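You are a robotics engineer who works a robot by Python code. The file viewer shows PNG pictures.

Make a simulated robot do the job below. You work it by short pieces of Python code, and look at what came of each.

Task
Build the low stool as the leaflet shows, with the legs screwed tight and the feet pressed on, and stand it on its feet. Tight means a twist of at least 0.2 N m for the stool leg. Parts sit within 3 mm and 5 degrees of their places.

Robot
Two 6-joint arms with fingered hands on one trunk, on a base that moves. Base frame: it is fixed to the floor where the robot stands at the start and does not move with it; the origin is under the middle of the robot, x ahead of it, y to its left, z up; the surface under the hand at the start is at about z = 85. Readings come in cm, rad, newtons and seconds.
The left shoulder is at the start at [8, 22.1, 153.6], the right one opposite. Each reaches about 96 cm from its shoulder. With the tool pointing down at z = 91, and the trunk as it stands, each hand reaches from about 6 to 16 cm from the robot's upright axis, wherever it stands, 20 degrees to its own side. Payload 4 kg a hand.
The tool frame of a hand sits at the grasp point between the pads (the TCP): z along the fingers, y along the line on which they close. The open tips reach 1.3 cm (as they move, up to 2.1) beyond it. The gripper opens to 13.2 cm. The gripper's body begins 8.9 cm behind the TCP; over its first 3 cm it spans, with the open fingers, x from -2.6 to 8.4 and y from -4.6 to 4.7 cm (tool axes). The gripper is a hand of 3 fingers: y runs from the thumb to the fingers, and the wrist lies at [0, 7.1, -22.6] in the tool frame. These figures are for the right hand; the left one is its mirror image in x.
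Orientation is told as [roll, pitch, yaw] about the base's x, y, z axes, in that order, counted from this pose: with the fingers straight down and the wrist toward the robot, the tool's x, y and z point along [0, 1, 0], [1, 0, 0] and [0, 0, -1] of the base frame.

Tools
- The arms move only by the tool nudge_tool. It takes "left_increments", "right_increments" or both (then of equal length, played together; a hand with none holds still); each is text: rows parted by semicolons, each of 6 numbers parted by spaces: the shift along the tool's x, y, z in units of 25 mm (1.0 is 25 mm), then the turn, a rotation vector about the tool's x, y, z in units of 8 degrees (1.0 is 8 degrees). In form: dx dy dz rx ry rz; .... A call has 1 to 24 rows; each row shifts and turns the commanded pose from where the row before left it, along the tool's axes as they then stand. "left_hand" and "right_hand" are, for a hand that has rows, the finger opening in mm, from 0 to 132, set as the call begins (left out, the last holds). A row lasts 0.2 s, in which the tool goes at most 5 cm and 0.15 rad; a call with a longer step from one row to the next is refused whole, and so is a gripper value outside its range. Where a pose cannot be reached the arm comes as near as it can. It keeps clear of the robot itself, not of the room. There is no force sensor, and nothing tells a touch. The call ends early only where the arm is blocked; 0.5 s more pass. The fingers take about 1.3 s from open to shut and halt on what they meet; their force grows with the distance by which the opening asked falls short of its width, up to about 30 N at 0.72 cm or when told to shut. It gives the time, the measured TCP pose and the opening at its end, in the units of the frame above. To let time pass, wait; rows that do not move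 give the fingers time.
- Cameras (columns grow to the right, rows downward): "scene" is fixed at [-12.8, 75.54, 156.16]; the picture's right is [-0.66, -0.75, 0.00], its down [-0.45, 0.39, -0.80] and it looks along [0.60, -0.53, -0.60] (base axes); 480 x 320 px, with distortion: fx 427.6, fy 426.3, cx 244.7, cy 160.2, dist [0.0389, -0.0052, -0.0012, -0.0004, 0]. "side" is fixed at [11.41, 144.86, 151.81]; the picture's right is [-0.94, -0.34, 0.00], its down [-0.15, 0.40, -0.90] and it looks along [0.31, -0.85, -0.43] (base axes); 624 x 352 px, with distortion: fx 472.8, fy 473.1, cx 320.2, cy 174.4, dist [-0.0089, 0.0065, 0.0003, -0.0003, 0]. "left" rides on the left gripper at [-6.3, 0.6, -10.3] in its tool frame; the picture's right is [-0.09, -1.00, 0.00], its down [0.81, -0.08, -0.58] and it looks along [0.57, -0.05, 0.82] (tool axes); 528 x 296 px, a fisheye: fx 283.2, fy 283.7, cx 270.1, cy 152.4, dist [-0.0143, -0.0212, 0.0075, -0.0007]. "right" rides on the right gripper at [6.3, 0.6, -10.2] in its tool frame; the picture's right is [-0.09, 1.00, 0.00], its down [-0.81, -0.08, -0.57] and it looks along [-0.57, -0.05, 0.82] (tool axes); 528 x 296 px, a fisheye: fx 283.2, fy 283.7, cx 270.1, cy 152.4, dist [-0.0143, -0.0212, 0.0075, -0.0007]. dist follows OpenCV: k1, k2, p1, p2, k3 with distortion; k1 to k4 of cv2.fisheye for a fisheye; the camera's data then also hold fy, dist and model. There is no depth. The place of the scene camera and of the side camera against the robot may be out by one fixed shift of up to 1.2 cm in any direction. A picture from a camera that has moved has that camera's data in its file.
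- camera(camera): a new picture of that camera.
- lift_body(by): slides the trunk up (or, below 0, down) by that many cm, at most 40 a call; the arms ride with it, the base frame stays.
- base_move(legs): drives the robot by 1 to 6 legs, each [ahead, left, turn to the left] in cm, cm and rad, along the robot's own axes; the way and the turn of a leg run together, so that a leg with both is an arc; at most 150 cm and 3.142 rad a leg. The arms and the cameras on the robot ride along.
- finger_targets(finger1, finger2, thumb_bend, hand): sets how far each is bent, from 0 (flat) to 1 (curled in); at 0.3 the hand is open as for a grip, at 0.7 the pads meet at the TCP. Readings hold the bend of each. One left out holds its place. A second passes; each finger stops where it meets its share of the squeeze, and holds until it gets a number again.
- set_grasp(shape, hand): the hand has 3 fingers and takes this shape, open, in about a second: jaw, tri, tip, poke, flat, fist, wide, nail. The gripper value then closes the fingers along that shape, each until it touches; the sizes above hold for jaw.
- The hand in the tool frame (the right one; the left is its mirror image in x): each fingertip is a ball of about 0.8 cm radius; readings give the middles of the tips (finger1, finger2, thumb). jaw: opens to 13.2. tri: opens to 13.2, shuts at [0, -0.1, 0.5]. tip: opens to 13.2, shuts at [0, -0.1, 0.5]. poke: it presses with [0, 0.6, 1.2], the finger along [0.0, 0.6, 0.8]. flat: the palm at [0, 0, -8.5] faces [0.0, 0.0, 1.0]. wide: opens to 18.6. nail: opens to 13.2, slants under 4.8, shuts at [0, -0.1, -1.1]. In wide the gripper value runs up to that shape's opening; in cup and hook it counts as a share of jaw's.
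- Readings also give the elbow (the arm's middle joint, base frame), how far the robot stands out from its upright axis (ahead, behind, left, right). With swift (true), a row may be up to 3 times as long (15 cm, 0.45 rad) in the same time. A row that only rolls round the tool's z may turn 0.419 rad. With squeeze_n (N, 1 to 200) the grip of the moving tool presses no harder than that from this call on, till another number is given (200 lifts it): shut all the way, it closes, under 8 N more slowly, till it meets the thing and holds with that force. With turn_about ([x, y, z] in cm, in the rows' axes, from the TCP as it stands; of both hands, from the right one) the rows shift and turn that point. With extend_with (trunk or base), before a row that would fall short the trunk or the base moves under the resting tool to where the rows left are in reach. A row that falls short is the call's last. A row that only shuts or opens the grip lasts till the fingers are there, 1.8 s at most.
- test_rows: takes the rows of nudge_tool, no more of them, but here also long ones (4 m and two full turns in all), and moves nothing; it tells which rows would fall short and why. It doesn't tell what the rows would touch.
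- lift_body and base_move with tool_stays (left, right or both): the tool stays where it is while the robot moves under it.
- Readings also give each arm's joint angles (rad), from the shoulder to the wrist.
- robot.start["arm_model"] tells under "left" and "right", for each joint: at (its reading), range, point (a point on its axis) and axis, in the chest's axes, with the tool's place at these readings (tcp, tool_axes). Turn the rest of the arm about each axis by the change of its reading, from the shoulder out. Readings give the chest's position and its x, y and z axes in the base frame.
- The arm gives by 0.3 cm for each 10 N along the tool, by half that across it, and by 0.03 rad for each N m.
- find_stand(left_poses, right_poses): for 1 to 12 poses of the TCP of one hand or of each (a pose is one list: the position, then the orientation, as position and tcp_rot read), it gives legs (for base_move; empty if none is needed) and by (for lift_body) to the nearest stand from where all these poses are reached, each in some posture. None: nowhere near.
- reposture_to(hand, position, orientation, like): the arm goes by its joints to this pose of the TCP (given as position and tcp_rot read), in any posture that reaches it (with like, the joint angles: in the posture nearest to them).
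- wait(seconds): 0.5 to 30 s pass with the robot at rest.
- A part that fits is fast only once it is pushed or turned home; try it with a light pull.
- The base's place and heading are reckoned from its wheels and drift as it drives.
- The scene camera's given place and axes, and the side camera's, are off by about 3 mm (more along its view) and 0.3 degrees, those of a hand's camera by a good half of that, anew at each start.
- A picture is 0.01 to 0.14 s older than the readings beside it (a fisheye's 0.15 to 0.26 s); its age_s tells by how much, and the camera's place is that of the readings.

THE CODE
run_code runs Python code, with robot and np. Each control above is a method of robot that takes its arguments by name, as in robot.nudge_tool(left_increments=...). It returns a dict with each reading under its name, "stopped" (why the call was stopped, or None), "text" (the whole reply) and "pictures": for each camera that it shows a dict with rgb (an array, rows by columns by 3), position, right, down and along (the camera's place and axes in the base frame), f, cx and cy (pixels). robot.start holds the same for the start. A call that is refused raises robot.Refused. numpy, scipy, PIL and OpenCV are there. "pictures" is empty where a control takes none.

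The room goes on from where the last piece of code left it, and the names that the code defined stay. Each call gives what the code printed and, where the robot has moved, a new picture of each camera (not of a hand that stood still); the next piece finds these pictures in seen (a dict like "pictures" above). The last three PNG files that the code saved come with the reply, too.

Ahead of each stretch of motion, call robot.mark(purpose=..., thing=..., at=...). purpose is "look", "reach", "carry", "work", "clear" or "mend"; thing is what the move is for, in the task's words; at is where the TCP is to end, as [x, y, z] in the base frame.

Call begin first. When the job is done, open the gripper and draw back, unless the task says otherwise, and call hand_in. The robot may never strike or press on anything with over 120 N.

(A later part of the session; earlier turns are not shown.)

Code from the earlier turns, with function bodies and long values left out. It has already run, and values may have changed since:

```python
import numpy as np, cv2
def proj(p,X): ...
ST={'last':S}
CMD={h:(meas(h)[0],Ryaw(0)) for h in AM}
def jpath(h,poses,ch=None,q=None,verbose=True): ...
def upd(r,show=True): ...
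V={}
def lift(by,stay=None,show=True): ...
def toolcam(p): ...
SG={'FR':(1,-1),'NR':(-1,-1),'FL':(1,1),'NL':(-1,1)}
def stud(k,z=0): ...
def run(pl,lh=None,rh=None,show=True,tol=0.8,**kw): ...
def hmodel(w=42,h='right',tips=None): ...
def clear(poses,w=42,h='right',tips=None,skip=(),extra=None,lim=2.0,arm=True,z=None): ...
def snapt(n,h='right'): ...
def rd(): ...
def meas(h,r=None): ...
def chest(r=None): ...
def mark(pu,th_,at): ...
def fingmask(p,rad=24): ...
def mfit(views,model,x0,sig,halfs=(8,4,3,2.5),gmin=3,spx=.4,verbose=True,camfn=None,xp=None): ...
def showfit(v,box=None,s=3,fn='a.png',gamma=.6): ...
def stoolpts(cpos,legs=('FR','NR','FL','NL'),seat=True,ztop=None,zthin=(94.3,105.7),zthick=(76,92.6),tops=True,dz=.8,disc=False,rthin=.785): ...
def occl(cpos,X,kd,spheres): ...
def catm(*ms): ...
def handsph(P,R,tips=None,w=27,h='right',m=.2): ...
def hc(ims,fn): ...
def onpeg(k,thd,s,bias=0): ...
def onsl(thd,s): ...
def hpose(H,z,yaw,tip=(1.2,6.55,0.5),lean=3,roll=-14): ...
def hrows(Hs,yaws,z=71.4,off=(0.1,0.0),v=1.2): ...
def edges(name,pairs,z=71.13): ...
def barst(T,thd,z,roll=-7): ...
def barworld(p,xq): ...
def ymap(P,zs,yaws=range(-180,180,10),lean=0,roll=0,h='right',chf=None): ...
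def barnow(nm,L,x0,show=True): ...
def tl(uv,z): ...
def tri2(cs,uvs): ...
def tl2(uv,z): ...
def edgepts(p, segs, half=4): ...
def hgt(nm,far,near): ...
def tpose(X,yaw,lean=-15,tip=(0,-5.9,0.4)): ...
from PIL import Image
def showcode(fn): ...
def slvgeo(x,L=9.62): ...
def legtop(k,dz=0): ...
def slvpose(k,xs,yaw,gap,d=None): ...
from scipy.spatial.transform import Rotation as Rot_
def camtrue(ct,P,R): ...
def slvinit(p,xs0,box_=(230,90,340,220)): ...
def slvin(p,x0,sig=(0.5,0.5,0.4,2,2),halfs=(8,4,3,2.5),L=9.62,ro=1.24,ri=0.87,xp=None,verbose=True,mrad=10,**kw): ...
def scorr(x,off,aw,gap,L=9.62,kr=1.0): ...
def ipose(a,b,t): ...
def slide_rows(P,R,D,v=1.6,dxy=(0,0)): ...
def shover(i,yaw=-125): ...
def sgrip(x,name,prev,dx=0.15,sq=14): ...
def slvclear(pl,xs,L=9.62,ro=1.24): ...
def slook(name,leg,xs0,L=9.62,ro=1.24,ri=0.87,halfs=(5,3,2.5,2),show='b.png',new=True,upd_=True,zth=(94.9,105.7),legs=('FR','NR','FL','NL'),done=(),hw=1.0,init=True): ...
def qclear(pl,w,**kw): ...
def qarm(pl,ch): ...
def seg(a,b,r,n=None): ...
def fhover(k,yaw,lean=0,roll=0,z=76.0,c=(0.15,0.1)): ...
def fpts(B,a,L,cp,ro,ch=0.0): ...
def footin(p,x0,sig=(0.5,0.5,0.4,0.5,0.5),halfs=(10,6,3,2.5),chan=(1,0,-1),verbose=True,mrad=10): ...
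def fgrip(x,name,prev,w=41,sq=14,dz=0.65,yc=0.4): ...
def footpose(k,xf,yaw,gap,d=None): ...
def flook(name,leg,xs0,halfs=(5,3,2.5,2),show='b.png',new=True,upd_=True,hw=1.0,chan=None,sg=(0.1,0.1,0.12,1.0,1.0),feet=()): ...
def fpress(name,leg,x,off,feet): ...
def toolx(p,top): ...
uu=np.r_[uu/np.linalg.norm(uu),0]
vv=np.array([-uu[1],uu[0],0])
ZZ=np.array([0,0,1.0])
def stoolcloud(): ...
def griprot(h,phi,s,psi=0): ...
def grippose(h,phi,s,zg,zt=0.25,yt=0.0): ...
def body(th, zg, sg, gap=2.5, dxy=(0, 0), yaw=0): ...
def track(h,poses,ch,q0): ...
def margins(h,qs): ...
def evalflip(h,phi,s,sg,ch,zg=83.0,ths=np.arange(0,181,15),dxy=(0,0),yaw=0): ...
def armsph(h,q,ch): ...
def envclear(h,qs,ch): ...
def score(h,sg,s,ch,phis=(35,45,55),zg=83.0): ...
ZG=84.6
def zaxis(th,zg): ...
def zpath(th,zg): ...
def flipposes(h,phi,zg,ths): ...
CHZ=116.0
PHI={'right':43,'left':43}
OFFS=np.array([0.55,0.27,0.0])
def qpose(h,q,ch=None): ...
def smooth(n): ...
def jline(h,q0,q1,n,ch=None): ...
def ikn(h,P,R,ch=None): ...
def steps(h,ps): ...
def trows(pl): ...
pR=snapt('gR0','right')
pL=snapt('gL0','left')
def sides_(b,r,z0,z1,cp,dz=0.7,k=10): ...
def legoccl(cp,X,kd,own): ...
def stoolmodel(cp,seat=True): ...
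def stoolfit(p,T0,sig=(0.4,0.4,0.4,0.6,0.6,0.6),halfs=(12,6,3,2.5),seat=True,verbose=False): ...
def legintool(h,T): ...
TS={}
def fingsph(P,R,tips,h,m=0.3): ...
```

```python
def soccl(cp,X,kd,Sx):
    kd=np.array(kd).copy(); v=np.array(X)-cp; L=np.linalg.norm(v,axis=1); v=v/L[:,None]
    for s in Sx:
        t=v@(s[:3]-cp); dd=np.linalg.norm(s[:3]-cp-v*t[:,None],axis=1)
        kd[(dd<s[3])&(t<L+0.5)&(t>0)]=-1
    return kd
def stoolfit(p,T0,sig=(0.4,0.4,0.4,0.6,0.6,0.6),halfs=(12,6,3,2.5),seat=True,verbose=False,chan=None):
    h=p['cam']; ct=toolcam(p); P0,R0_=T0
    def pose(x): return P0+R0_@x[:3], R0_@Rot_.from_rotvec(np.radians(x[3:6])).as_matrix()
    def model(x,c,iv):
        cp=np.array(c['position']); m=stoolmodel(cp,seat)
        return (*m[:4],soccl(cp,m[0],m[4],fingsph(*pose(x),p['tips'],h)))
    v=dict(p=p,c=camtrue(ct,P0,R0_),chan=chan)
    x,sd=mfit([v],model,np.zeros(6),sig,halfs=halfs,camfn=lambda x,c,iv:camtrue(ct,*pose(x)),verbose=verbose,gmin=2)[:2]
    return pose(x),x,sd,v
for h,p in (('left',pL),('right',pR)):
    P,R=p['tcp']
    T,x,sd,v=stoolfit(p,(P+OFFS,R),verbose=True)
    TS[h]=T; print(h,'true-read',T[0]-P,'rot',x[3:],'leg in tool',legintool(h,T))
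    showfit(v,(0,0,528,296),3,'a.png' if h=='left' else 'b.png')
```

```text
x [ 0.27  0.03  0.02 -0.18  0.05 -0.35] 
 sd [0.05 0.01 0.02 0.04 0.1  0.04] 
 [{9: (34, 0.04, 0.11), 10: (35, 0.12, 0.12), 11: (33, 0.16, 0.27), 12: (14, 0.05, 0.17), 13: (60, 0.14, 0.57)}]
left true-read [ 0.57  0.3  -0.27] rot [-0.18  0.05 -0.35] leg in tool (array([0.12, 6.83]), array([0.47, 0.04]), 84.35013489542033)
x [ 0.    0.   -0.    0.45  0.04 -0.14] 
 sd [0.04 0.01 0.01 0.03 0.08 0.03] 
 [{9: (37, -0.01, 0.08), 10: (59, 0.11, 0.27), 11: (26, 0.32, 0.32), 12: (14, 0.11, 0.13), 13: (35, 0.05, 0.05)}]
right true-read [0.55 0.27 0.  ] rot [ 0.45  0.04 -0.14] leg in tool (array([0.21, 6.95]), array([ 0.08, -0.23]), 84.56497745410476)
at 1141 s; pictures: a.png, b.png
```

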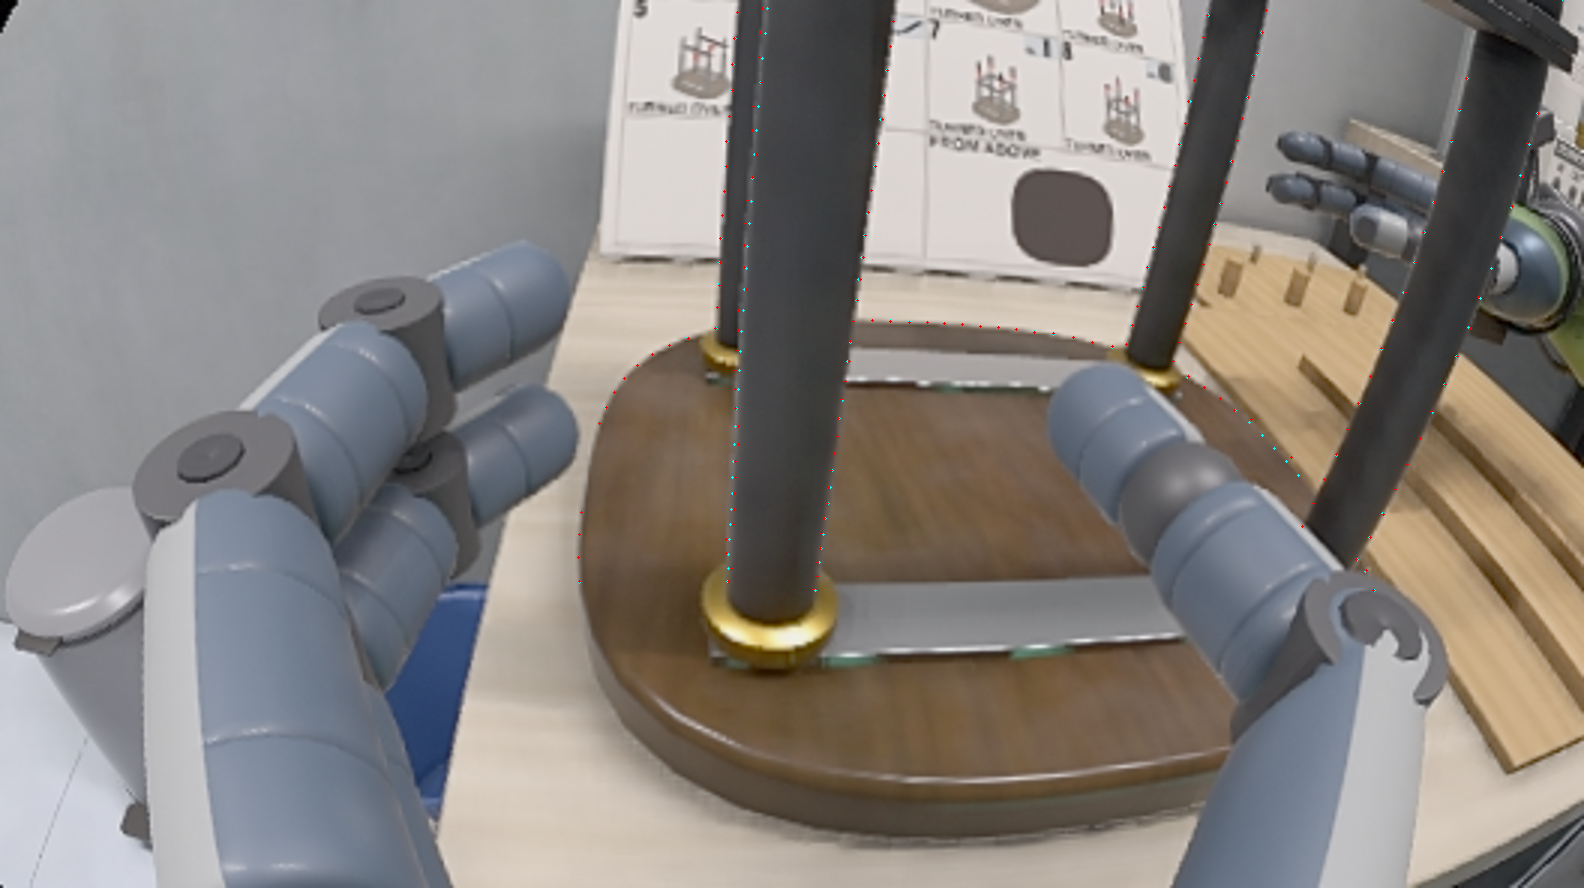

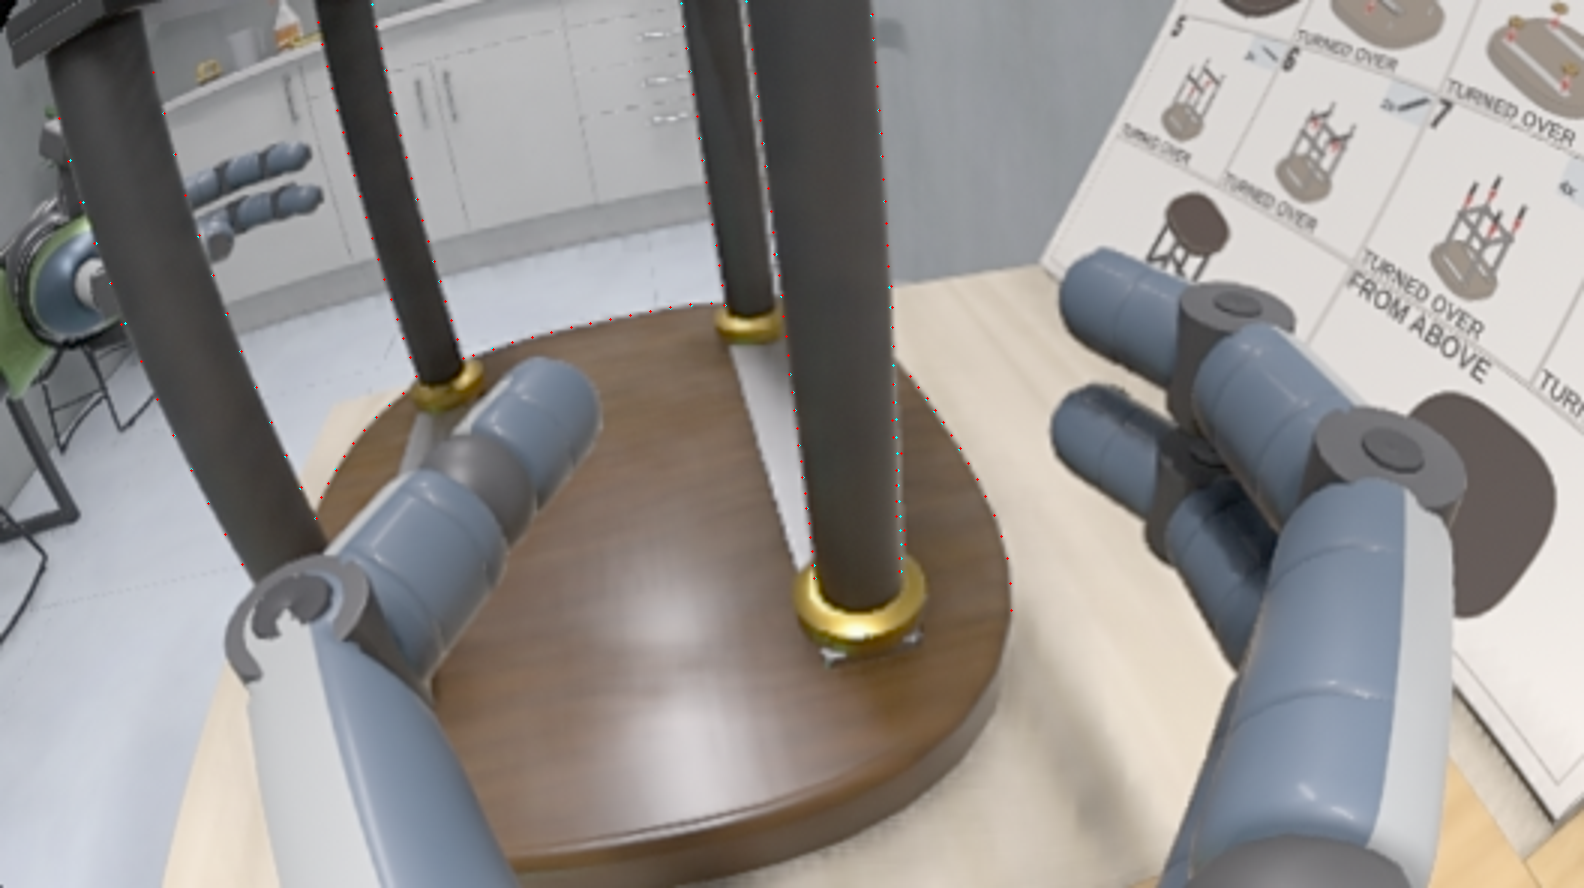

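```python
pl={}
for h in ('right','left'):
    G=grippose(h,PHI[h],1,ZG,zt=0.4)
    d=TS[h][0]-CMD[h][0]; 
    if h=='left': d[2]+=0.15
    T=(G[0]-d,G[1]); print(h,d,T[0])
    pl[h]=[ipose(CMD[h],T,s) for s in (0.12,0.32,0.55,0.76,0.92,1,1)]
    jpath(h,pl[h])
    clear([(p_[0]+d,p_[1]) for p_ in pl[h]],56,h,lim=3)
r=run(pl,lh=56,rh=56)
def both(name,show=True,T0=None,**kw):
    out={}
    for h in ('left','right'):
        p=snapt(name+h[0],h); P,R=p['tcp']
        T,x,sd,v=stoolfit(p,T0[h] if T0 else (P+OFFS,R),**kw)
        li=legintool(h,T); out[h]=T
        print(h,'leg in tool y,z',li[0],'tilt',li[1],'grip z %.2f'%li[2],'sd',sd,'tips',p['tips'])
        if show: showfit(v,(0,0,528,296),2,'a.png' if h=='left' else 'b.png')
    return out
TS=both('g1')
```

```text
right [0.32 0.17 0.11] [61.31 14.15 84.49]
right n 7 min margin 0.12 maxstep 0.05 bad [] qend [ 0.23  0.13  0.    1.7   1.66 -1.89  0.27]
clear: [('LFR', (1.54, 4, (-1.2, 3.6, 0.5)))]
left [0.51 0.13 0.01] [45.83 33.7  84.59]
left n 7 min margin 0.14 maxstep 0.04 bad [] qend [ 0.39 -0.1   0.    1.96  1.63 -1.75  0.3 ]
clear: [('LNL', (1.6, 4, (-1.2, 3.6, 0.5)))]
right [61.12 14.14 84.32] [89.9   0.29 -5.18] err [-0.19 -0.02 -0.17] [-0.08  0.29 -0.27] w 5.48 chestz 116.02 t 1143.0
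left [45.7  33.79 84.69] [-89.95   0.23  81.05] err [-0.13  0.08  0.1 ] [-0.22  0.08 -0.04] w 5.59 chestz 116.02 t 1143.0
left leg in tool y,z [-0.11  0.54] tilt [0.31 0.1 ] grip z 84.37 sd [0.03 0.   0.02 0.03 0.07 0.03] tips [[-1.1, 3.63, 0.5], [1.2, 3.58, 0.53], [-0.02, -3.68, 0.39]]
right leg in tool y,z [-0.11  0.53] tilt [-0.    0.17] grip z 84.35 sd [0.03 0.   0.01 0.03 0.07 0.03] tips [[1.26, 3.63, 0.51], [-1.24, 3.48, 0.52], [0.02, -3.71, 0.39]]
at 1143 s; pictures: scene, right, left, side, a.png, b.png
```

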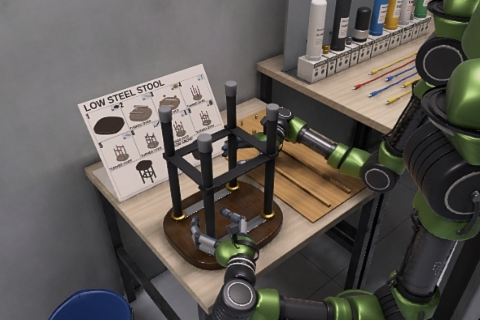

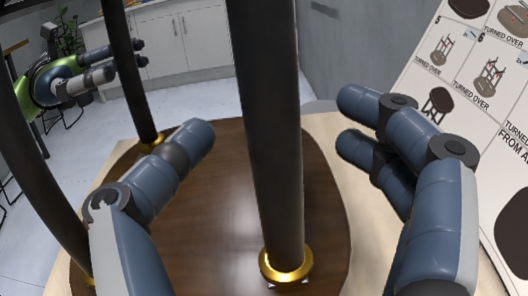

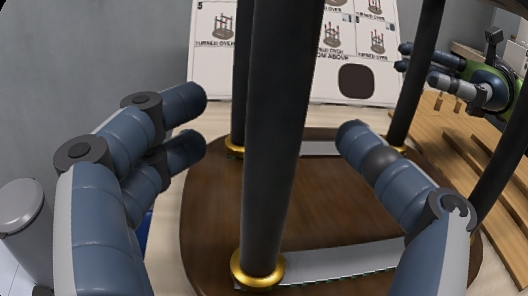

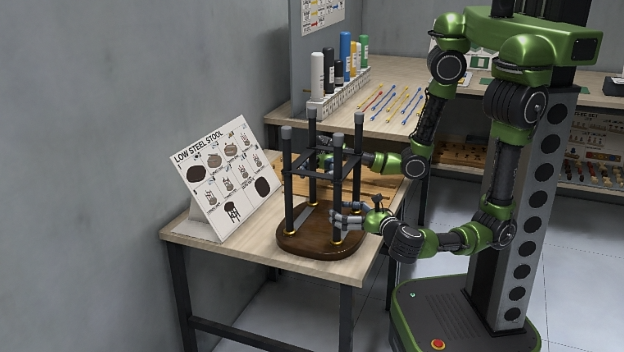

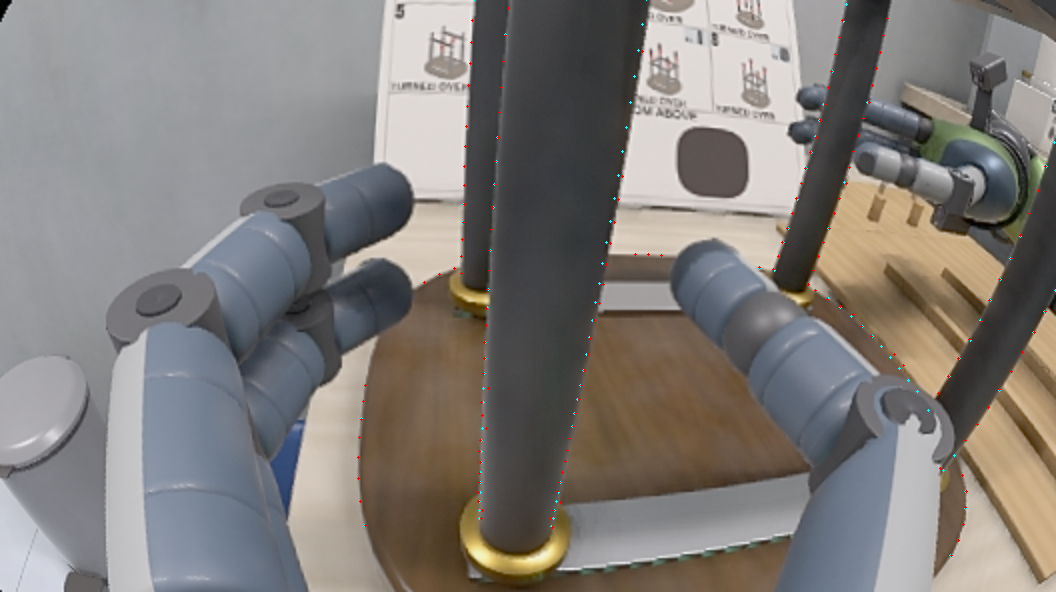

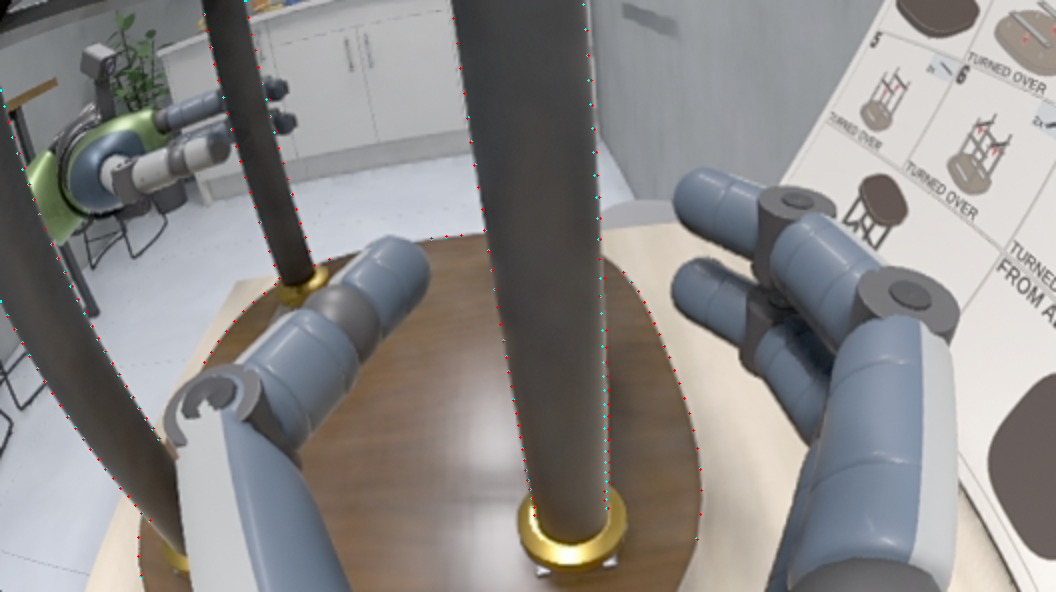

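```python
def ballpts(c,r,cp,n=24):
    d=c-cp; D=np.linalg.norm(d); d/=D; e1=np.cross(d,[1,0,0]); e1/=np.linalg.norm(e1); e2=np.cross(d,e1)
    s=r/D; X=[]
    for t in np.linspace(0,2*np.pi,n,endpoint=False):
        o=np.cos(t)*e1+np.sin(t)*e2; X.append(c+r*(o*np.sqrt(1-s*s)-d*s))
    return np.array(X)
ims=[]
for h in ('left','right'):
    p=V['g1'+h[0]]; ct=toolcam(p)
    pts=np.vstack([proj(ct,ballpts(np.array(t),0.8,np.array(ct['position']))) for t in p['tips']])
    im=Image.fromarray(p['rgb']).crop((150,60,390,190)).resize((1440,780),Image.LANCZOS)
    from PIL import ImageDraw
    d=ImageDraw.Draw(im)
    for u in pts:
        x_,y_=(u[0]+0.5-150)*6,(u[1]+0.5-60)*6; d.ellipse((x_-2,y_-2,x_+2,y_+2),fill=(255,0,0))
    im.save('a.png' if h=='left' else 'b.png')
```

```text
at 1143 s; pictures: a.png, b.png
```

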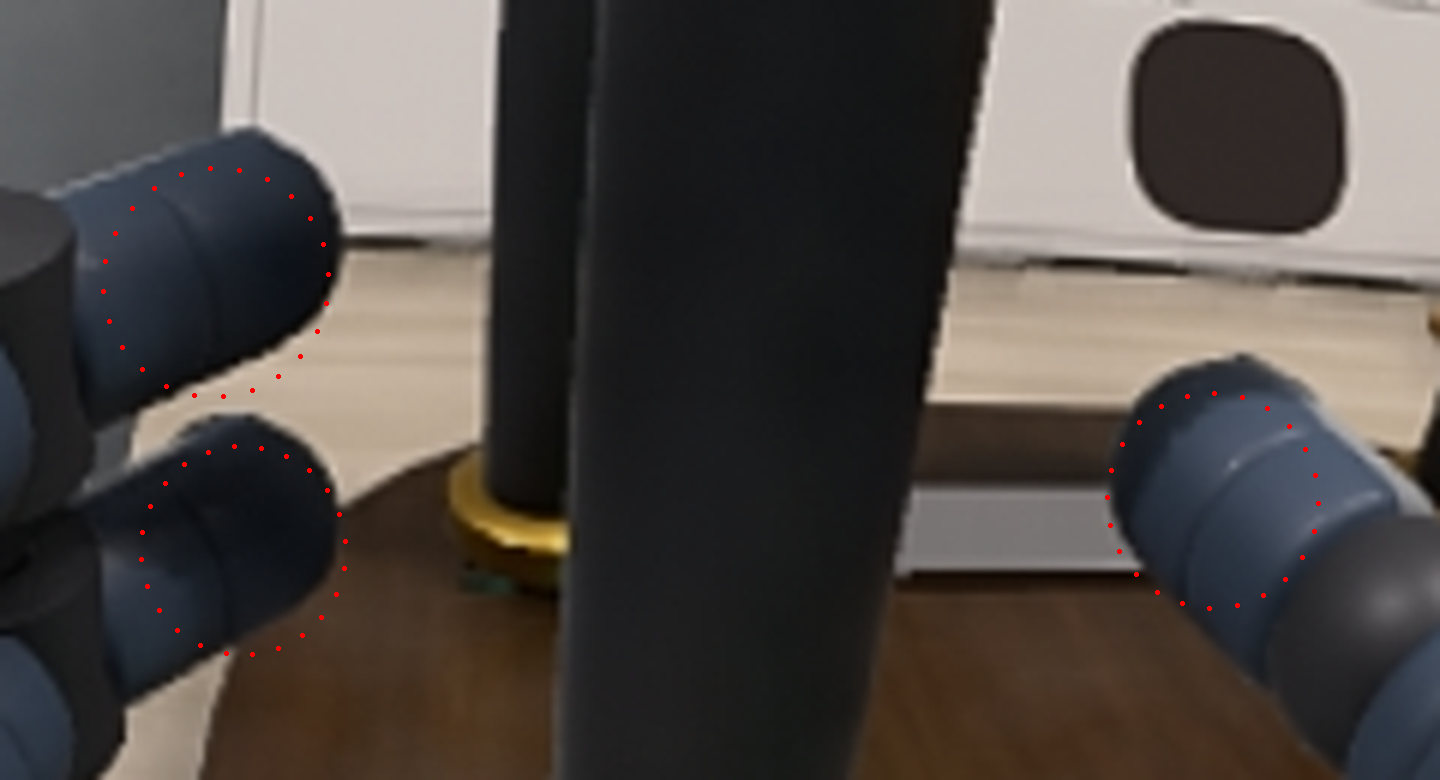

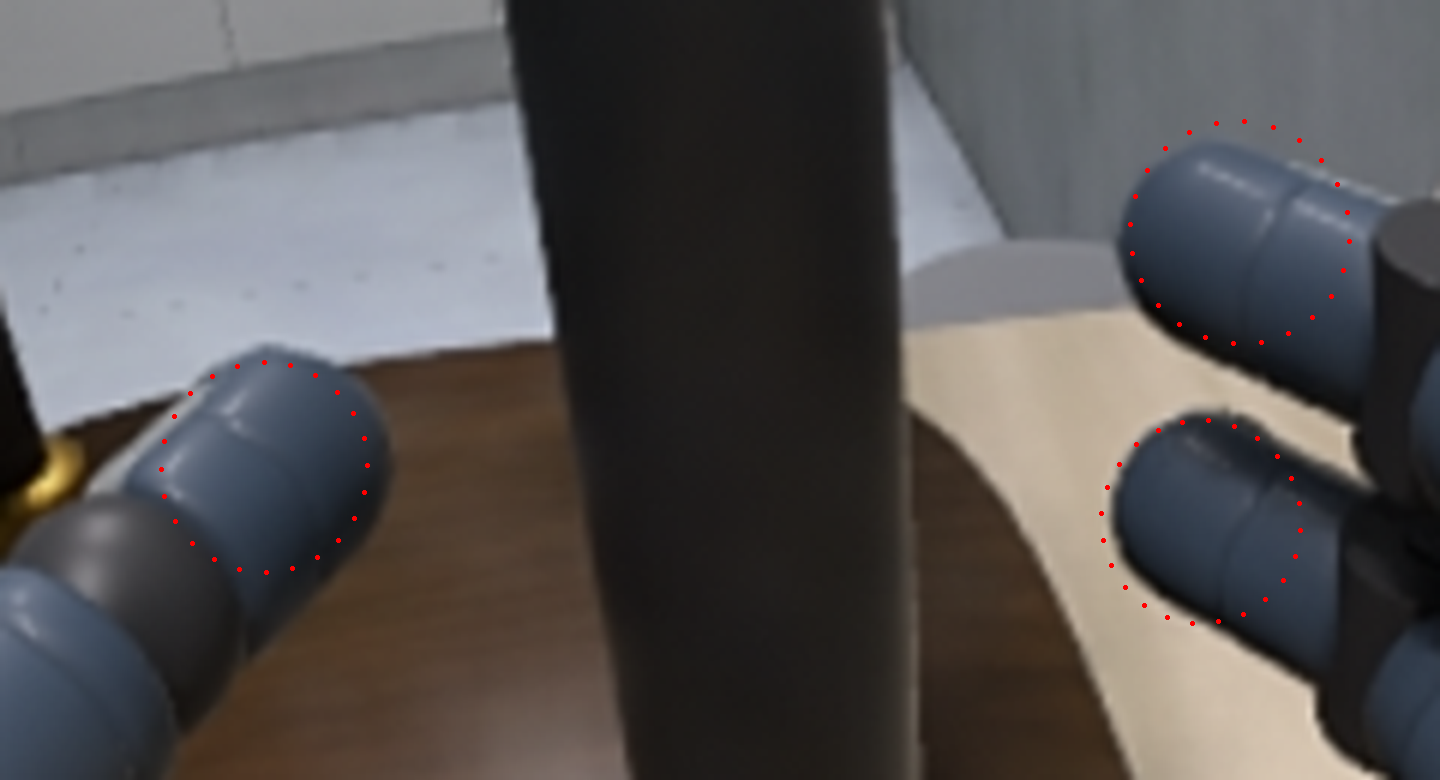

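```python
pl={}
for h in ('right','left'):
    P,R=CMD[h]; T=(P+R@np.array([0,-0.08,0.22])+np.array([0,0,0.15 if h=='right' else -0.05]),R); pl[h]=[T,T]
r=run(pl)
TS=both('g2',show=False)
zs=[legintool(h,TS[h])[0][1] for h in ('left','right')]
if all(0.05<z<0.48 for z in zs):
    r=robot.nudge_tool(left_increments='0 0 0 0 0 0',right_increments='0 0 0 0 0 0',left_hand=0,right_hand=0,squeeze_n=200); upd(r)
    TS=both('g3')
```

```text
right [61.21 14.28 84.61] [89.84  0.29 -5.18] err [-0.04 -0.1  -0.03] [-0.13  0.3  -0.27] w 5.48 chestz 116.02 t 1143.6
left [46.19 33.65 84.56] [-89.95   0.23  81.05] err [0.16 0.06 0.02] [-0.22  0.08 -0.04] w 5.59 chestz 116.02 t 1143.6
left leg in tool y,z [-0.05  0.27] tilt [0.35 0.09] grip z 84.32 sd [0.03 0.   0.02 0.03 0.07 0.03] tips [[-1.1, 3.63, 0.5], [1.2, 3.58, 0.53], [-0.02, -3.68, 0.39]]
right leg in tool y,z [-0.07  0.33] tilt [-0.23 -0.02] grip z 84.43 sd [0.03 0.   0.01 0.03 0.07 0.03] tips [[1.26, 3.63, 0.51], [-1.24, 3.48, 0.52], [0.02, -3.71, 0.39]]
left [46.16 33.55 84.66] [-90.07   0.23  81.17] err [ 0.13 -0.04  0.12] [-0.24 -0.03  0.08] w 2.17 chestz 116.08 t 1145.8
right [61.11 14.52 84.57] [89.84  0.29 -5.18] err [-0.14  0.14 -0.07] [-0.13  0.3  -0.27] w 2.06 chestz 116.08 t 1145.8
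left leg in tool y,z [-0.09  0.01] tilt [ 0.57 -0.02] grip z 84.21 sd [0.04 0.   0.02 0.03 0.08 0.05] tips [[-1.21, 1.66, 0.45], [1.22, 1.63, 0.51], [-0.03, -1.86, 0.36]]
right leg in tool y,z [-0.01  0.1 ] tilt [-0.22 -0.02] grip z 84.47 sd [0.03 0.   0.01 0.03 0.06 0.04] tips [[1.25, 1.72, 0.56], [-1.11, 1.69, 0.47], [0.01, -1.73, 0.39]]
at 1146 s; pictures: scene, right, left, side, a.png, b.png
```

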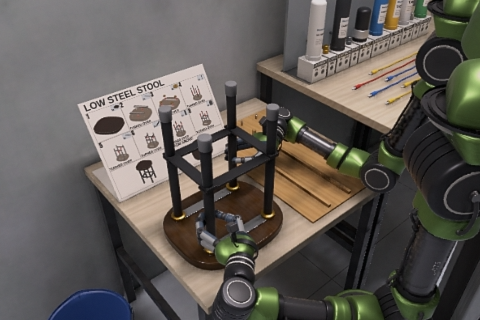

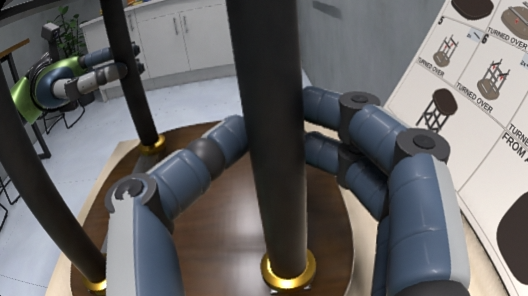

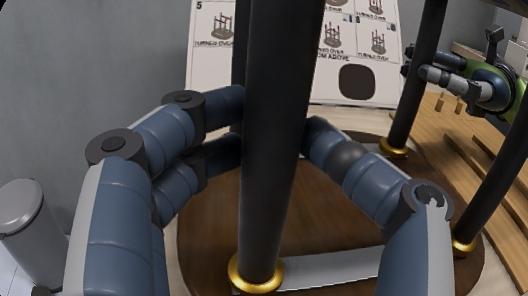

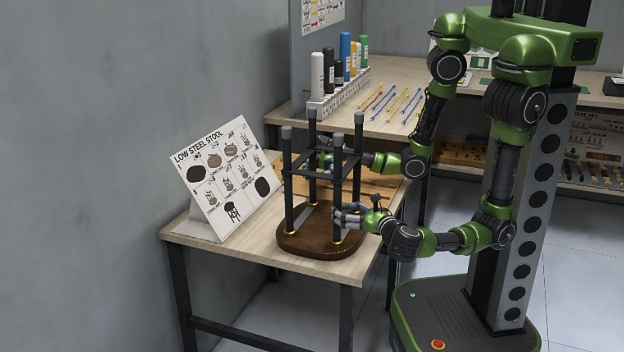

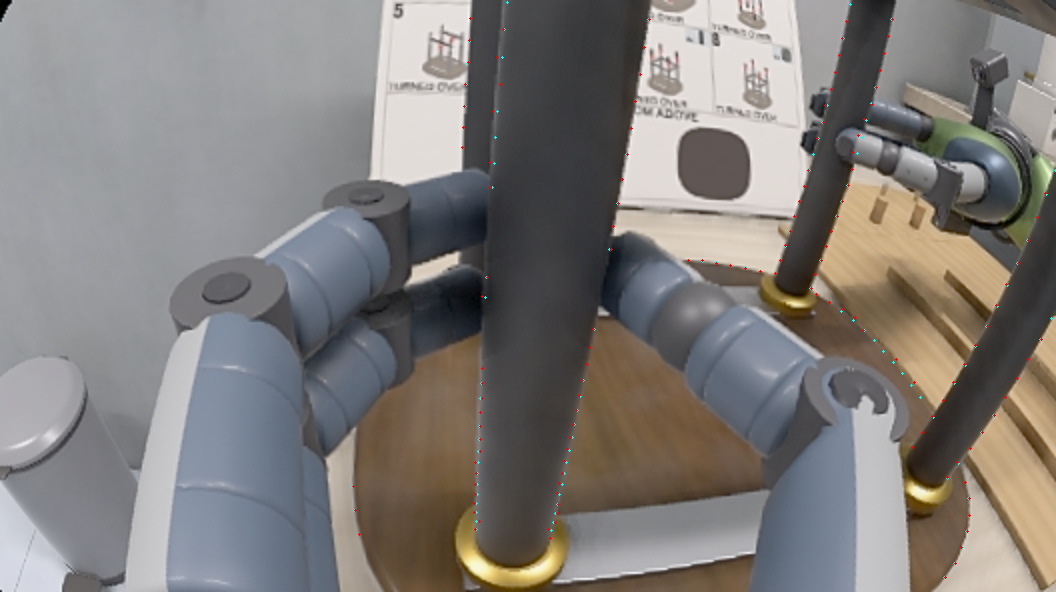

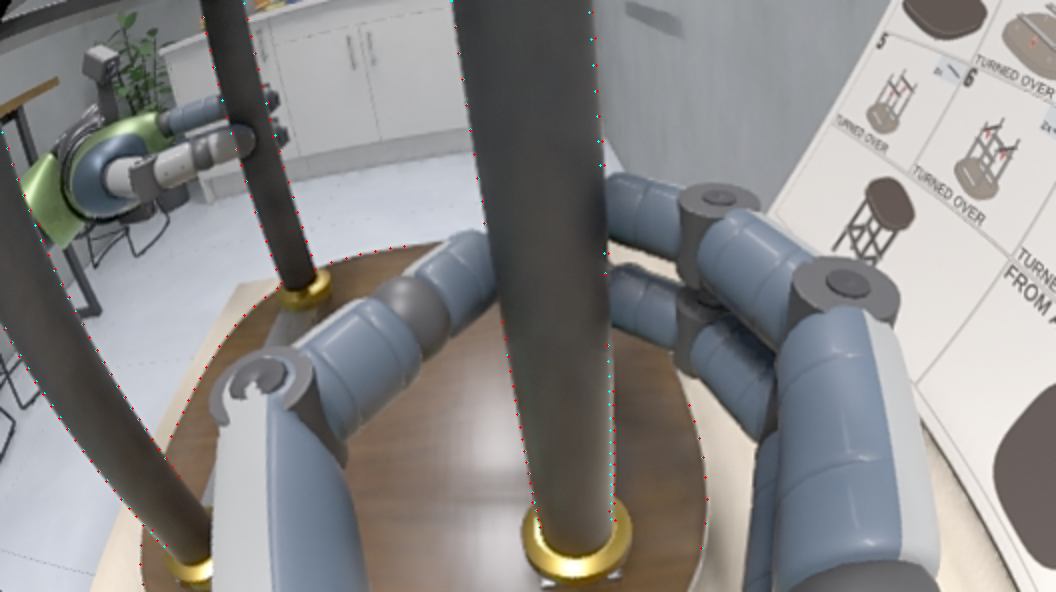

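```python
mark('carry','stool',[61.1,14.4,92.6])
G0={h:CMD[h] for h in ('left','right')}; TS0=dict(TS)
E0={h:np.mean([V[n+h[0]]['tcp'][0] for n in ('g2','g3')],0)-CMD[h][0] for h in G0}
pl={h:[(G0[h][0]+np.array([0,0,dz]),G0[h][1]) for dz in (0.15,0.4,0.8,1.3,1.8,2.2,2.5,2.5)] for h in G0}
r=run(pl,tol=1.5)
TS=both('g4',T0=TS0)
for h in G0: print(h,'err change',meas(h)[0]-CMD[h][0]-E0[h], ST['last'][h+'_joint angles'])
```

```text
left [46.41 33.55 86.9 ] [-89.67   0.17  81.28] err [ 0.38 -0.04 -0.14] [-0.12  0.35  0.19] w 2.18 chestz 116.08 t 1147.7
right [61.19 14.48 87.01] [89.55  0.17 -5.18] err [-0.06  0.1  -0.13] [-0.43  0.21 -0.27] w 2.1 chestz 116.08 t 1147.7
left leg in tool y,z [-0.08 -0.  ] tilt [0.77 0.53] grip z 84.17 sd [0.04 0.   0.02 0.03 0.08 0.05] tips [[-1.21, 1.66, 0.45], [1.22, 1.63, 0.51], [-0.03, -1.86, 0.36]]
right leg in tool y,z [0.01 0.04] tilt [-0.53 -0.24] grip z 84.58 sd [0.03 0.   0.01 0.03 0.06 0.03] tips [[1.25, 1.72, 0.56], [-1.11, 1.69, 0.47], [0.01, -1.73, 0.39]]
left err change [ 0.24 -0.05 -0.21] [0.389, -0.103, 0.0, 2.044, 1.639, -1.744, 0.377]
right err change [ 0.03  0.08 -0.08] [0.225, 0.119, 0.0, 1.803, 1.679, -1.869, 0.368]
at 1148 s; pictures: scene, right, left, side, a.png, b.png
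```

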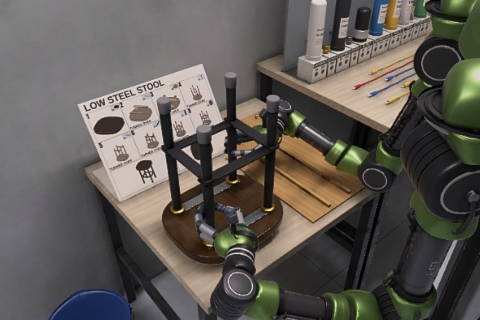

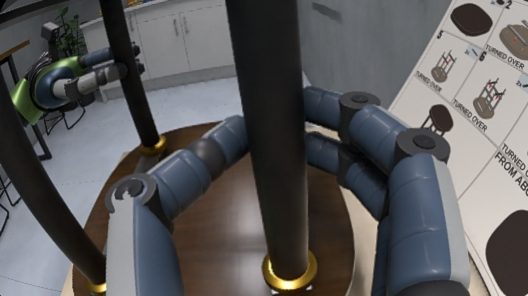

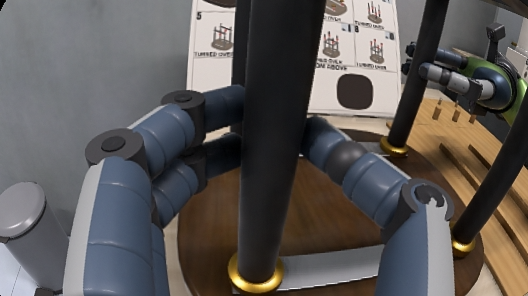

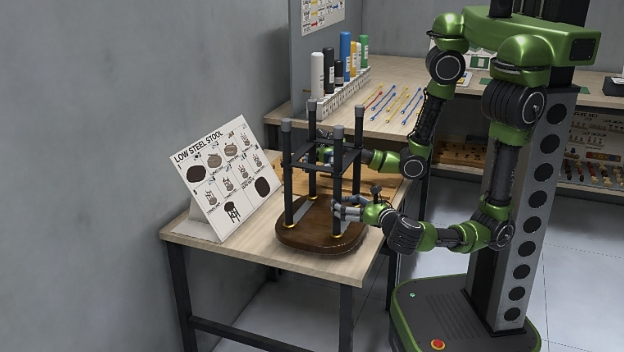

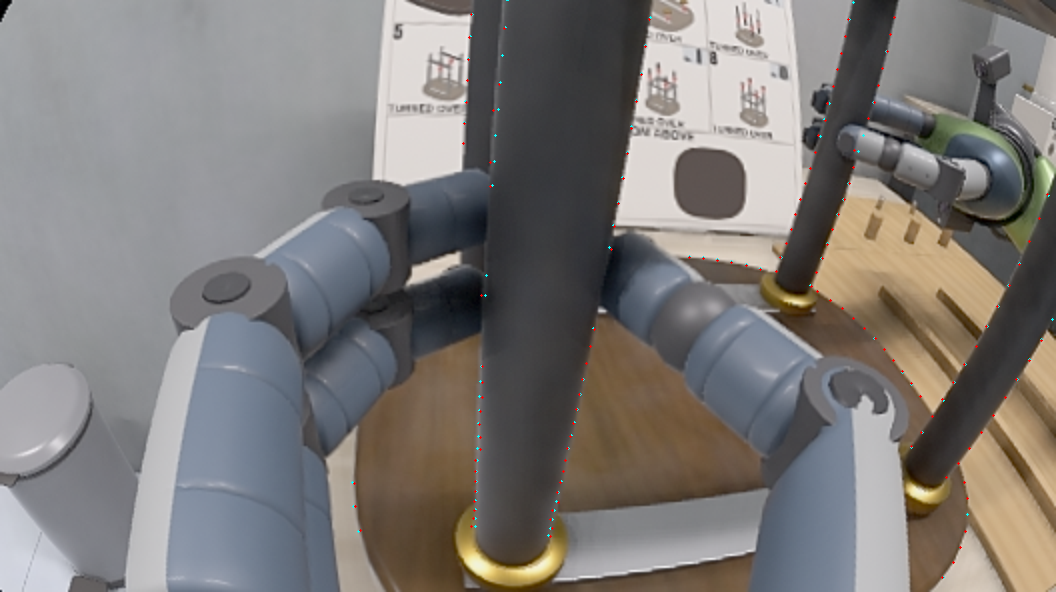

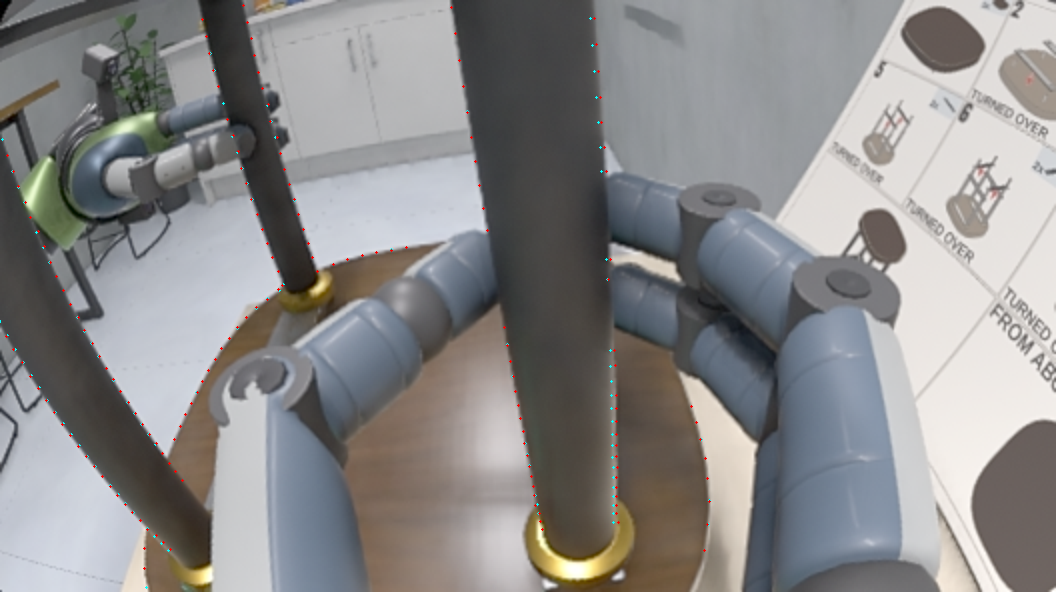

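```python
CC={h:G0[h][0]+G0[h][1]@np.array([0,0,0.1]) for h in G0}
AX=CC['right']-CC['left']; AX/=np.linalg.norm(AX); print(AX,uu)
AXR=np.r_[AX[:2]/np.linalg.norm(AX[:2]),0]
sgn=np.sign(AXR@(-np.cross(ZZ,vv))); print(sgn)
ZG0=84.45
def fpose(h,th,dz=None):
    Q=Rot_.from_rotvec(sgn*AXR*np.radians(th)).as_matrix()
    dz=zpath(th,ZG0)-ZG0 if dz is None else dz
    return (CC[h]+np.array([0,0,dz])+Q@(G0[h][0]-CC[h]),Q@G0[h][1])
def thseq(a,b,step=4.5):
    n=int(np.ceil(abs(b-a)/step))+2
    s=np.r_[0.35,0.7,np.ones(n-4),0.7,0.35]; return list(a+(b-a)*np.cumsum(s)/s.sum())
def flipto(a,b,name,step=4.5,show=True):
    tt=thseq(a,b,step); tt=tt+[tt[-1]]
    pl={h:[fpose(h,t_) for t_ in tt] for h in G0}
    for h in G0: jpath(h,pl[h])
    r=run(pl,tol=1.5)
    return fcheck(name,show)
def fcheck(name,show=True):
    global TS
    TS=both(name,T0=TS,show=show)
    ax=sgn*AXR
    for h in ('left','right'):
        wr=Rot_.from_matrix(meas(h)[1]@CMD[h][1].T).as_rotvec()
        rel=Rot_.from_matrix(TS[h][1]@TS0[h][1].T).as_rotvec()   # hand turn in stool frame since the grip
        print(h,'wrist lag about axis %.2f deg'%(-np.degrees(wr@ax)),'stool lag in hand %.2f deg'%np.degrees(rel@ax),'twist about leg %.2f'%np.degrees(rel[2]),'pos err',meas(h)[0]-CMD[h][0])
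flipto(0,30,'g5')
```

```text
[ 0.62 -0.78  0.  ] [ 0.62 -0.79  0.  ]
1.0
left n 10 min margin 0.26 maxstep 0.08 bad [] qend [ 0.38 -0.05  0.    2.02  1.67 -1.73 -0.11]
right n 10 min margin 0.13 maxstep 0.08 bad [] qend [ 0.21  0.17  0.    1.76  1.72 -1.86 -0.14]
left [46.31 33.5  93.3 ] [-110.92  -21.2    84.78] err [ 0.27 -0.1  -0.  ] [-0.32  0.46 -0.26] w 2.21 chestz 116.08 t 1150.0
right [61.15 14.5  93.25] [111.04 -21.14  -8.85] err [-0.1   0.11 -0.16] [-0.48  0.28 -0.02] w 2.11 chestz 116.08 t 1150.0
left leg in tool y,z [-0.27 -0.07] tilt [-3.26 -3.62] grip z 84.36 sd [0.03 0.01 0.02 0.03 0.07 0.04] tips [[-1.16, 1.56, 0.52], [1.16, 1.56, 0.44], [0.0, -1.89, 0.34]]
right leg in tool y,z [-0.03 -0.32] tilt [4.31 3.18] grip z 84.87 sd [0.02 0.   0.01 0.04 0.06 0.03] tips [[1.18, 1.59, 0.48], [-1.17, 1.4, 0.28], [0.01, -1.73, 0.39]]
left wrist lag about axis 0.56 deg stool lag in hand 5.24 deg twist about leg 0.10 pos err [ 0.27 -0.1  -0.  ]
right wrist lag about axis 0.52 deg stool lag in hand 5.48 deg twist about leg 0.51 pos err [-0.1   0.11 -0.16]
at 1151 s; pictures: scene, right, left, side, a.png, b.png
```

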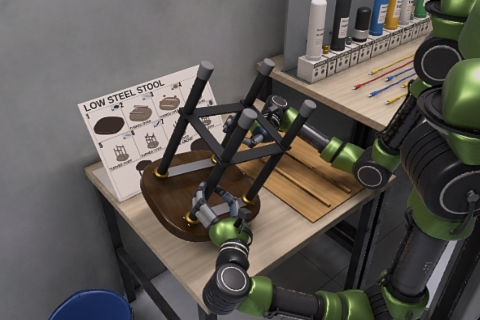

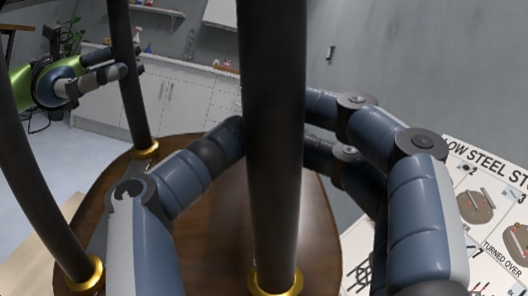

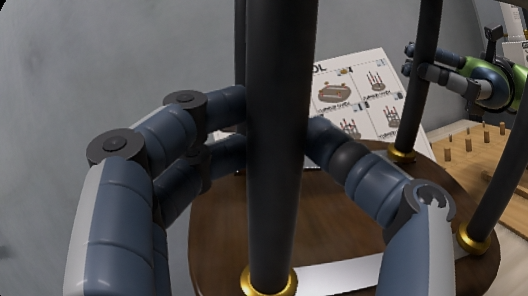

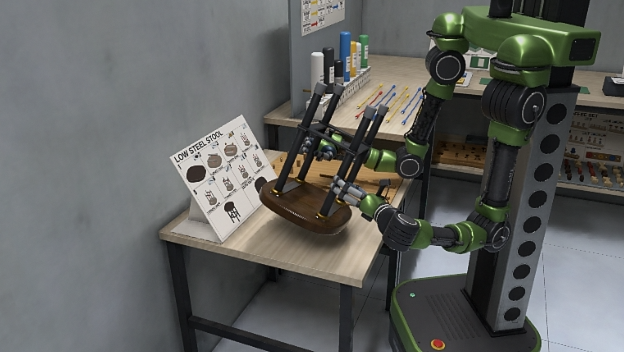

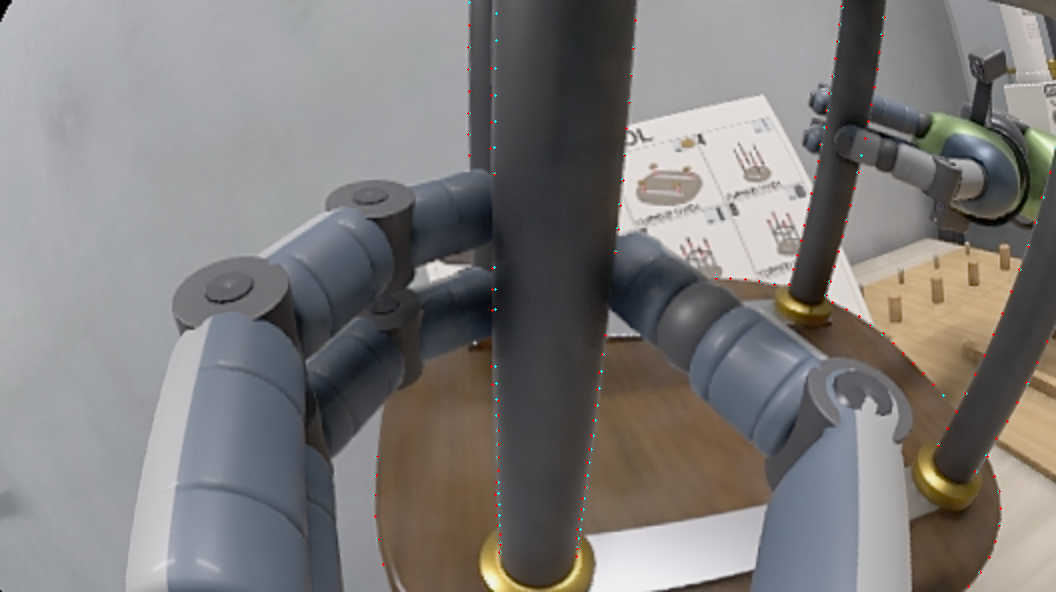

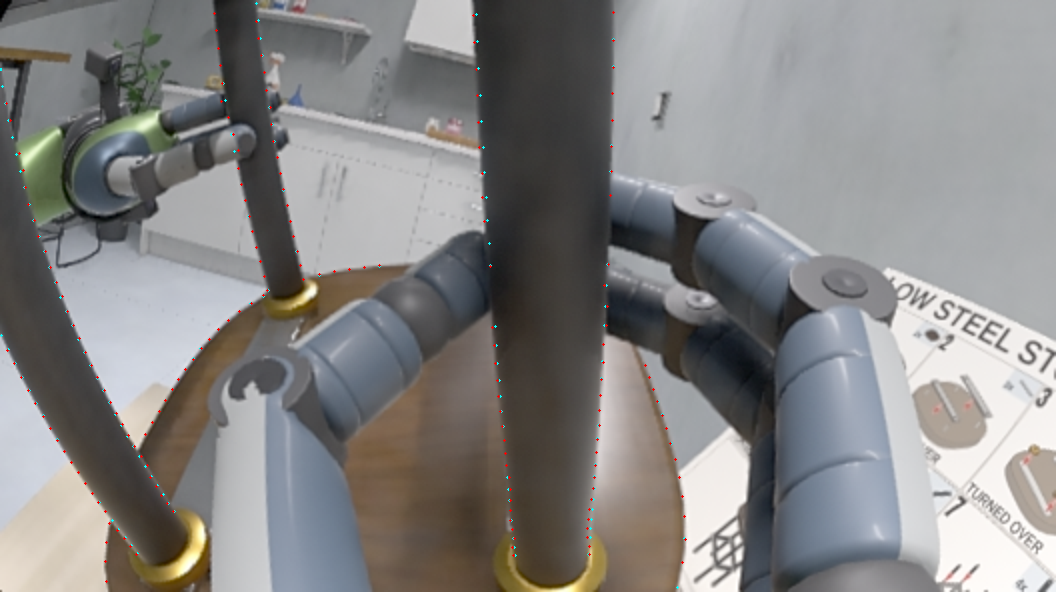

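```python
mark('mend','stool',[61.1,14.4,84.6])
flipto(30,0,'g6',show=False)
```

```text
left n 10 min margin 0.26 maxstep 0.08 bad [] qend [ 0.39 -0.09  0.    2.03  1.64 -1.74  0.37]
right n 10 min margin 0.13 maxstep 0.08 bad [] qend [ 0.23  0.13  0.    1.78  1.68 -1.88  0.35]
left [46.5  33.57 86.91] [-89.78  -0.17  80.99] err [ 0.47 -0.02 -0.13] [ 0.2   0.19 -0.1 ] w 2.17 chestz 116.08 t 1152.8
right [61.31 14.65 87.11] [89.67 -0.06 -5.01] err [ 0.06  0.27 -0.03] [-0.34 -0.03 -0.1 ] w 2.07 chestz 116.08 t 1152.8
left leg in tool y,z [-0.22 -0.02] tilt [-0.75 -0.77] grip z 84.39 sd [0.03 0.   0.02 0.03 0.07 0.04] tips [[-1.16, 1.56, 0.52], [1.16, 1.56, 0.44], [0.0, -1.89, 0.34]]
right leg in tool y,z [-0.07 -0.38] tilt [1.25 0.44] grip z 84.98 sd [0.03 0.   0.02 0.03 0.07 0.03] tips [[1.22, 1.47, 0.27], [-1.17, 1.4, 0.28], [0.01, -1.73, 0.39]]
left wrist lag about axis 0.02 deg stool lag in hand 1.48 deg twist about leg 0.43 pos err [ 0.47 -0.02 -0.13]
right wrist lag about axis 0.19 deg stool lag in hand 1.39 deg twist about leg 0.67 pos err [ 0.06  0.27 -0.03]
at 1153 s; pictures: scene, right, left, side
```

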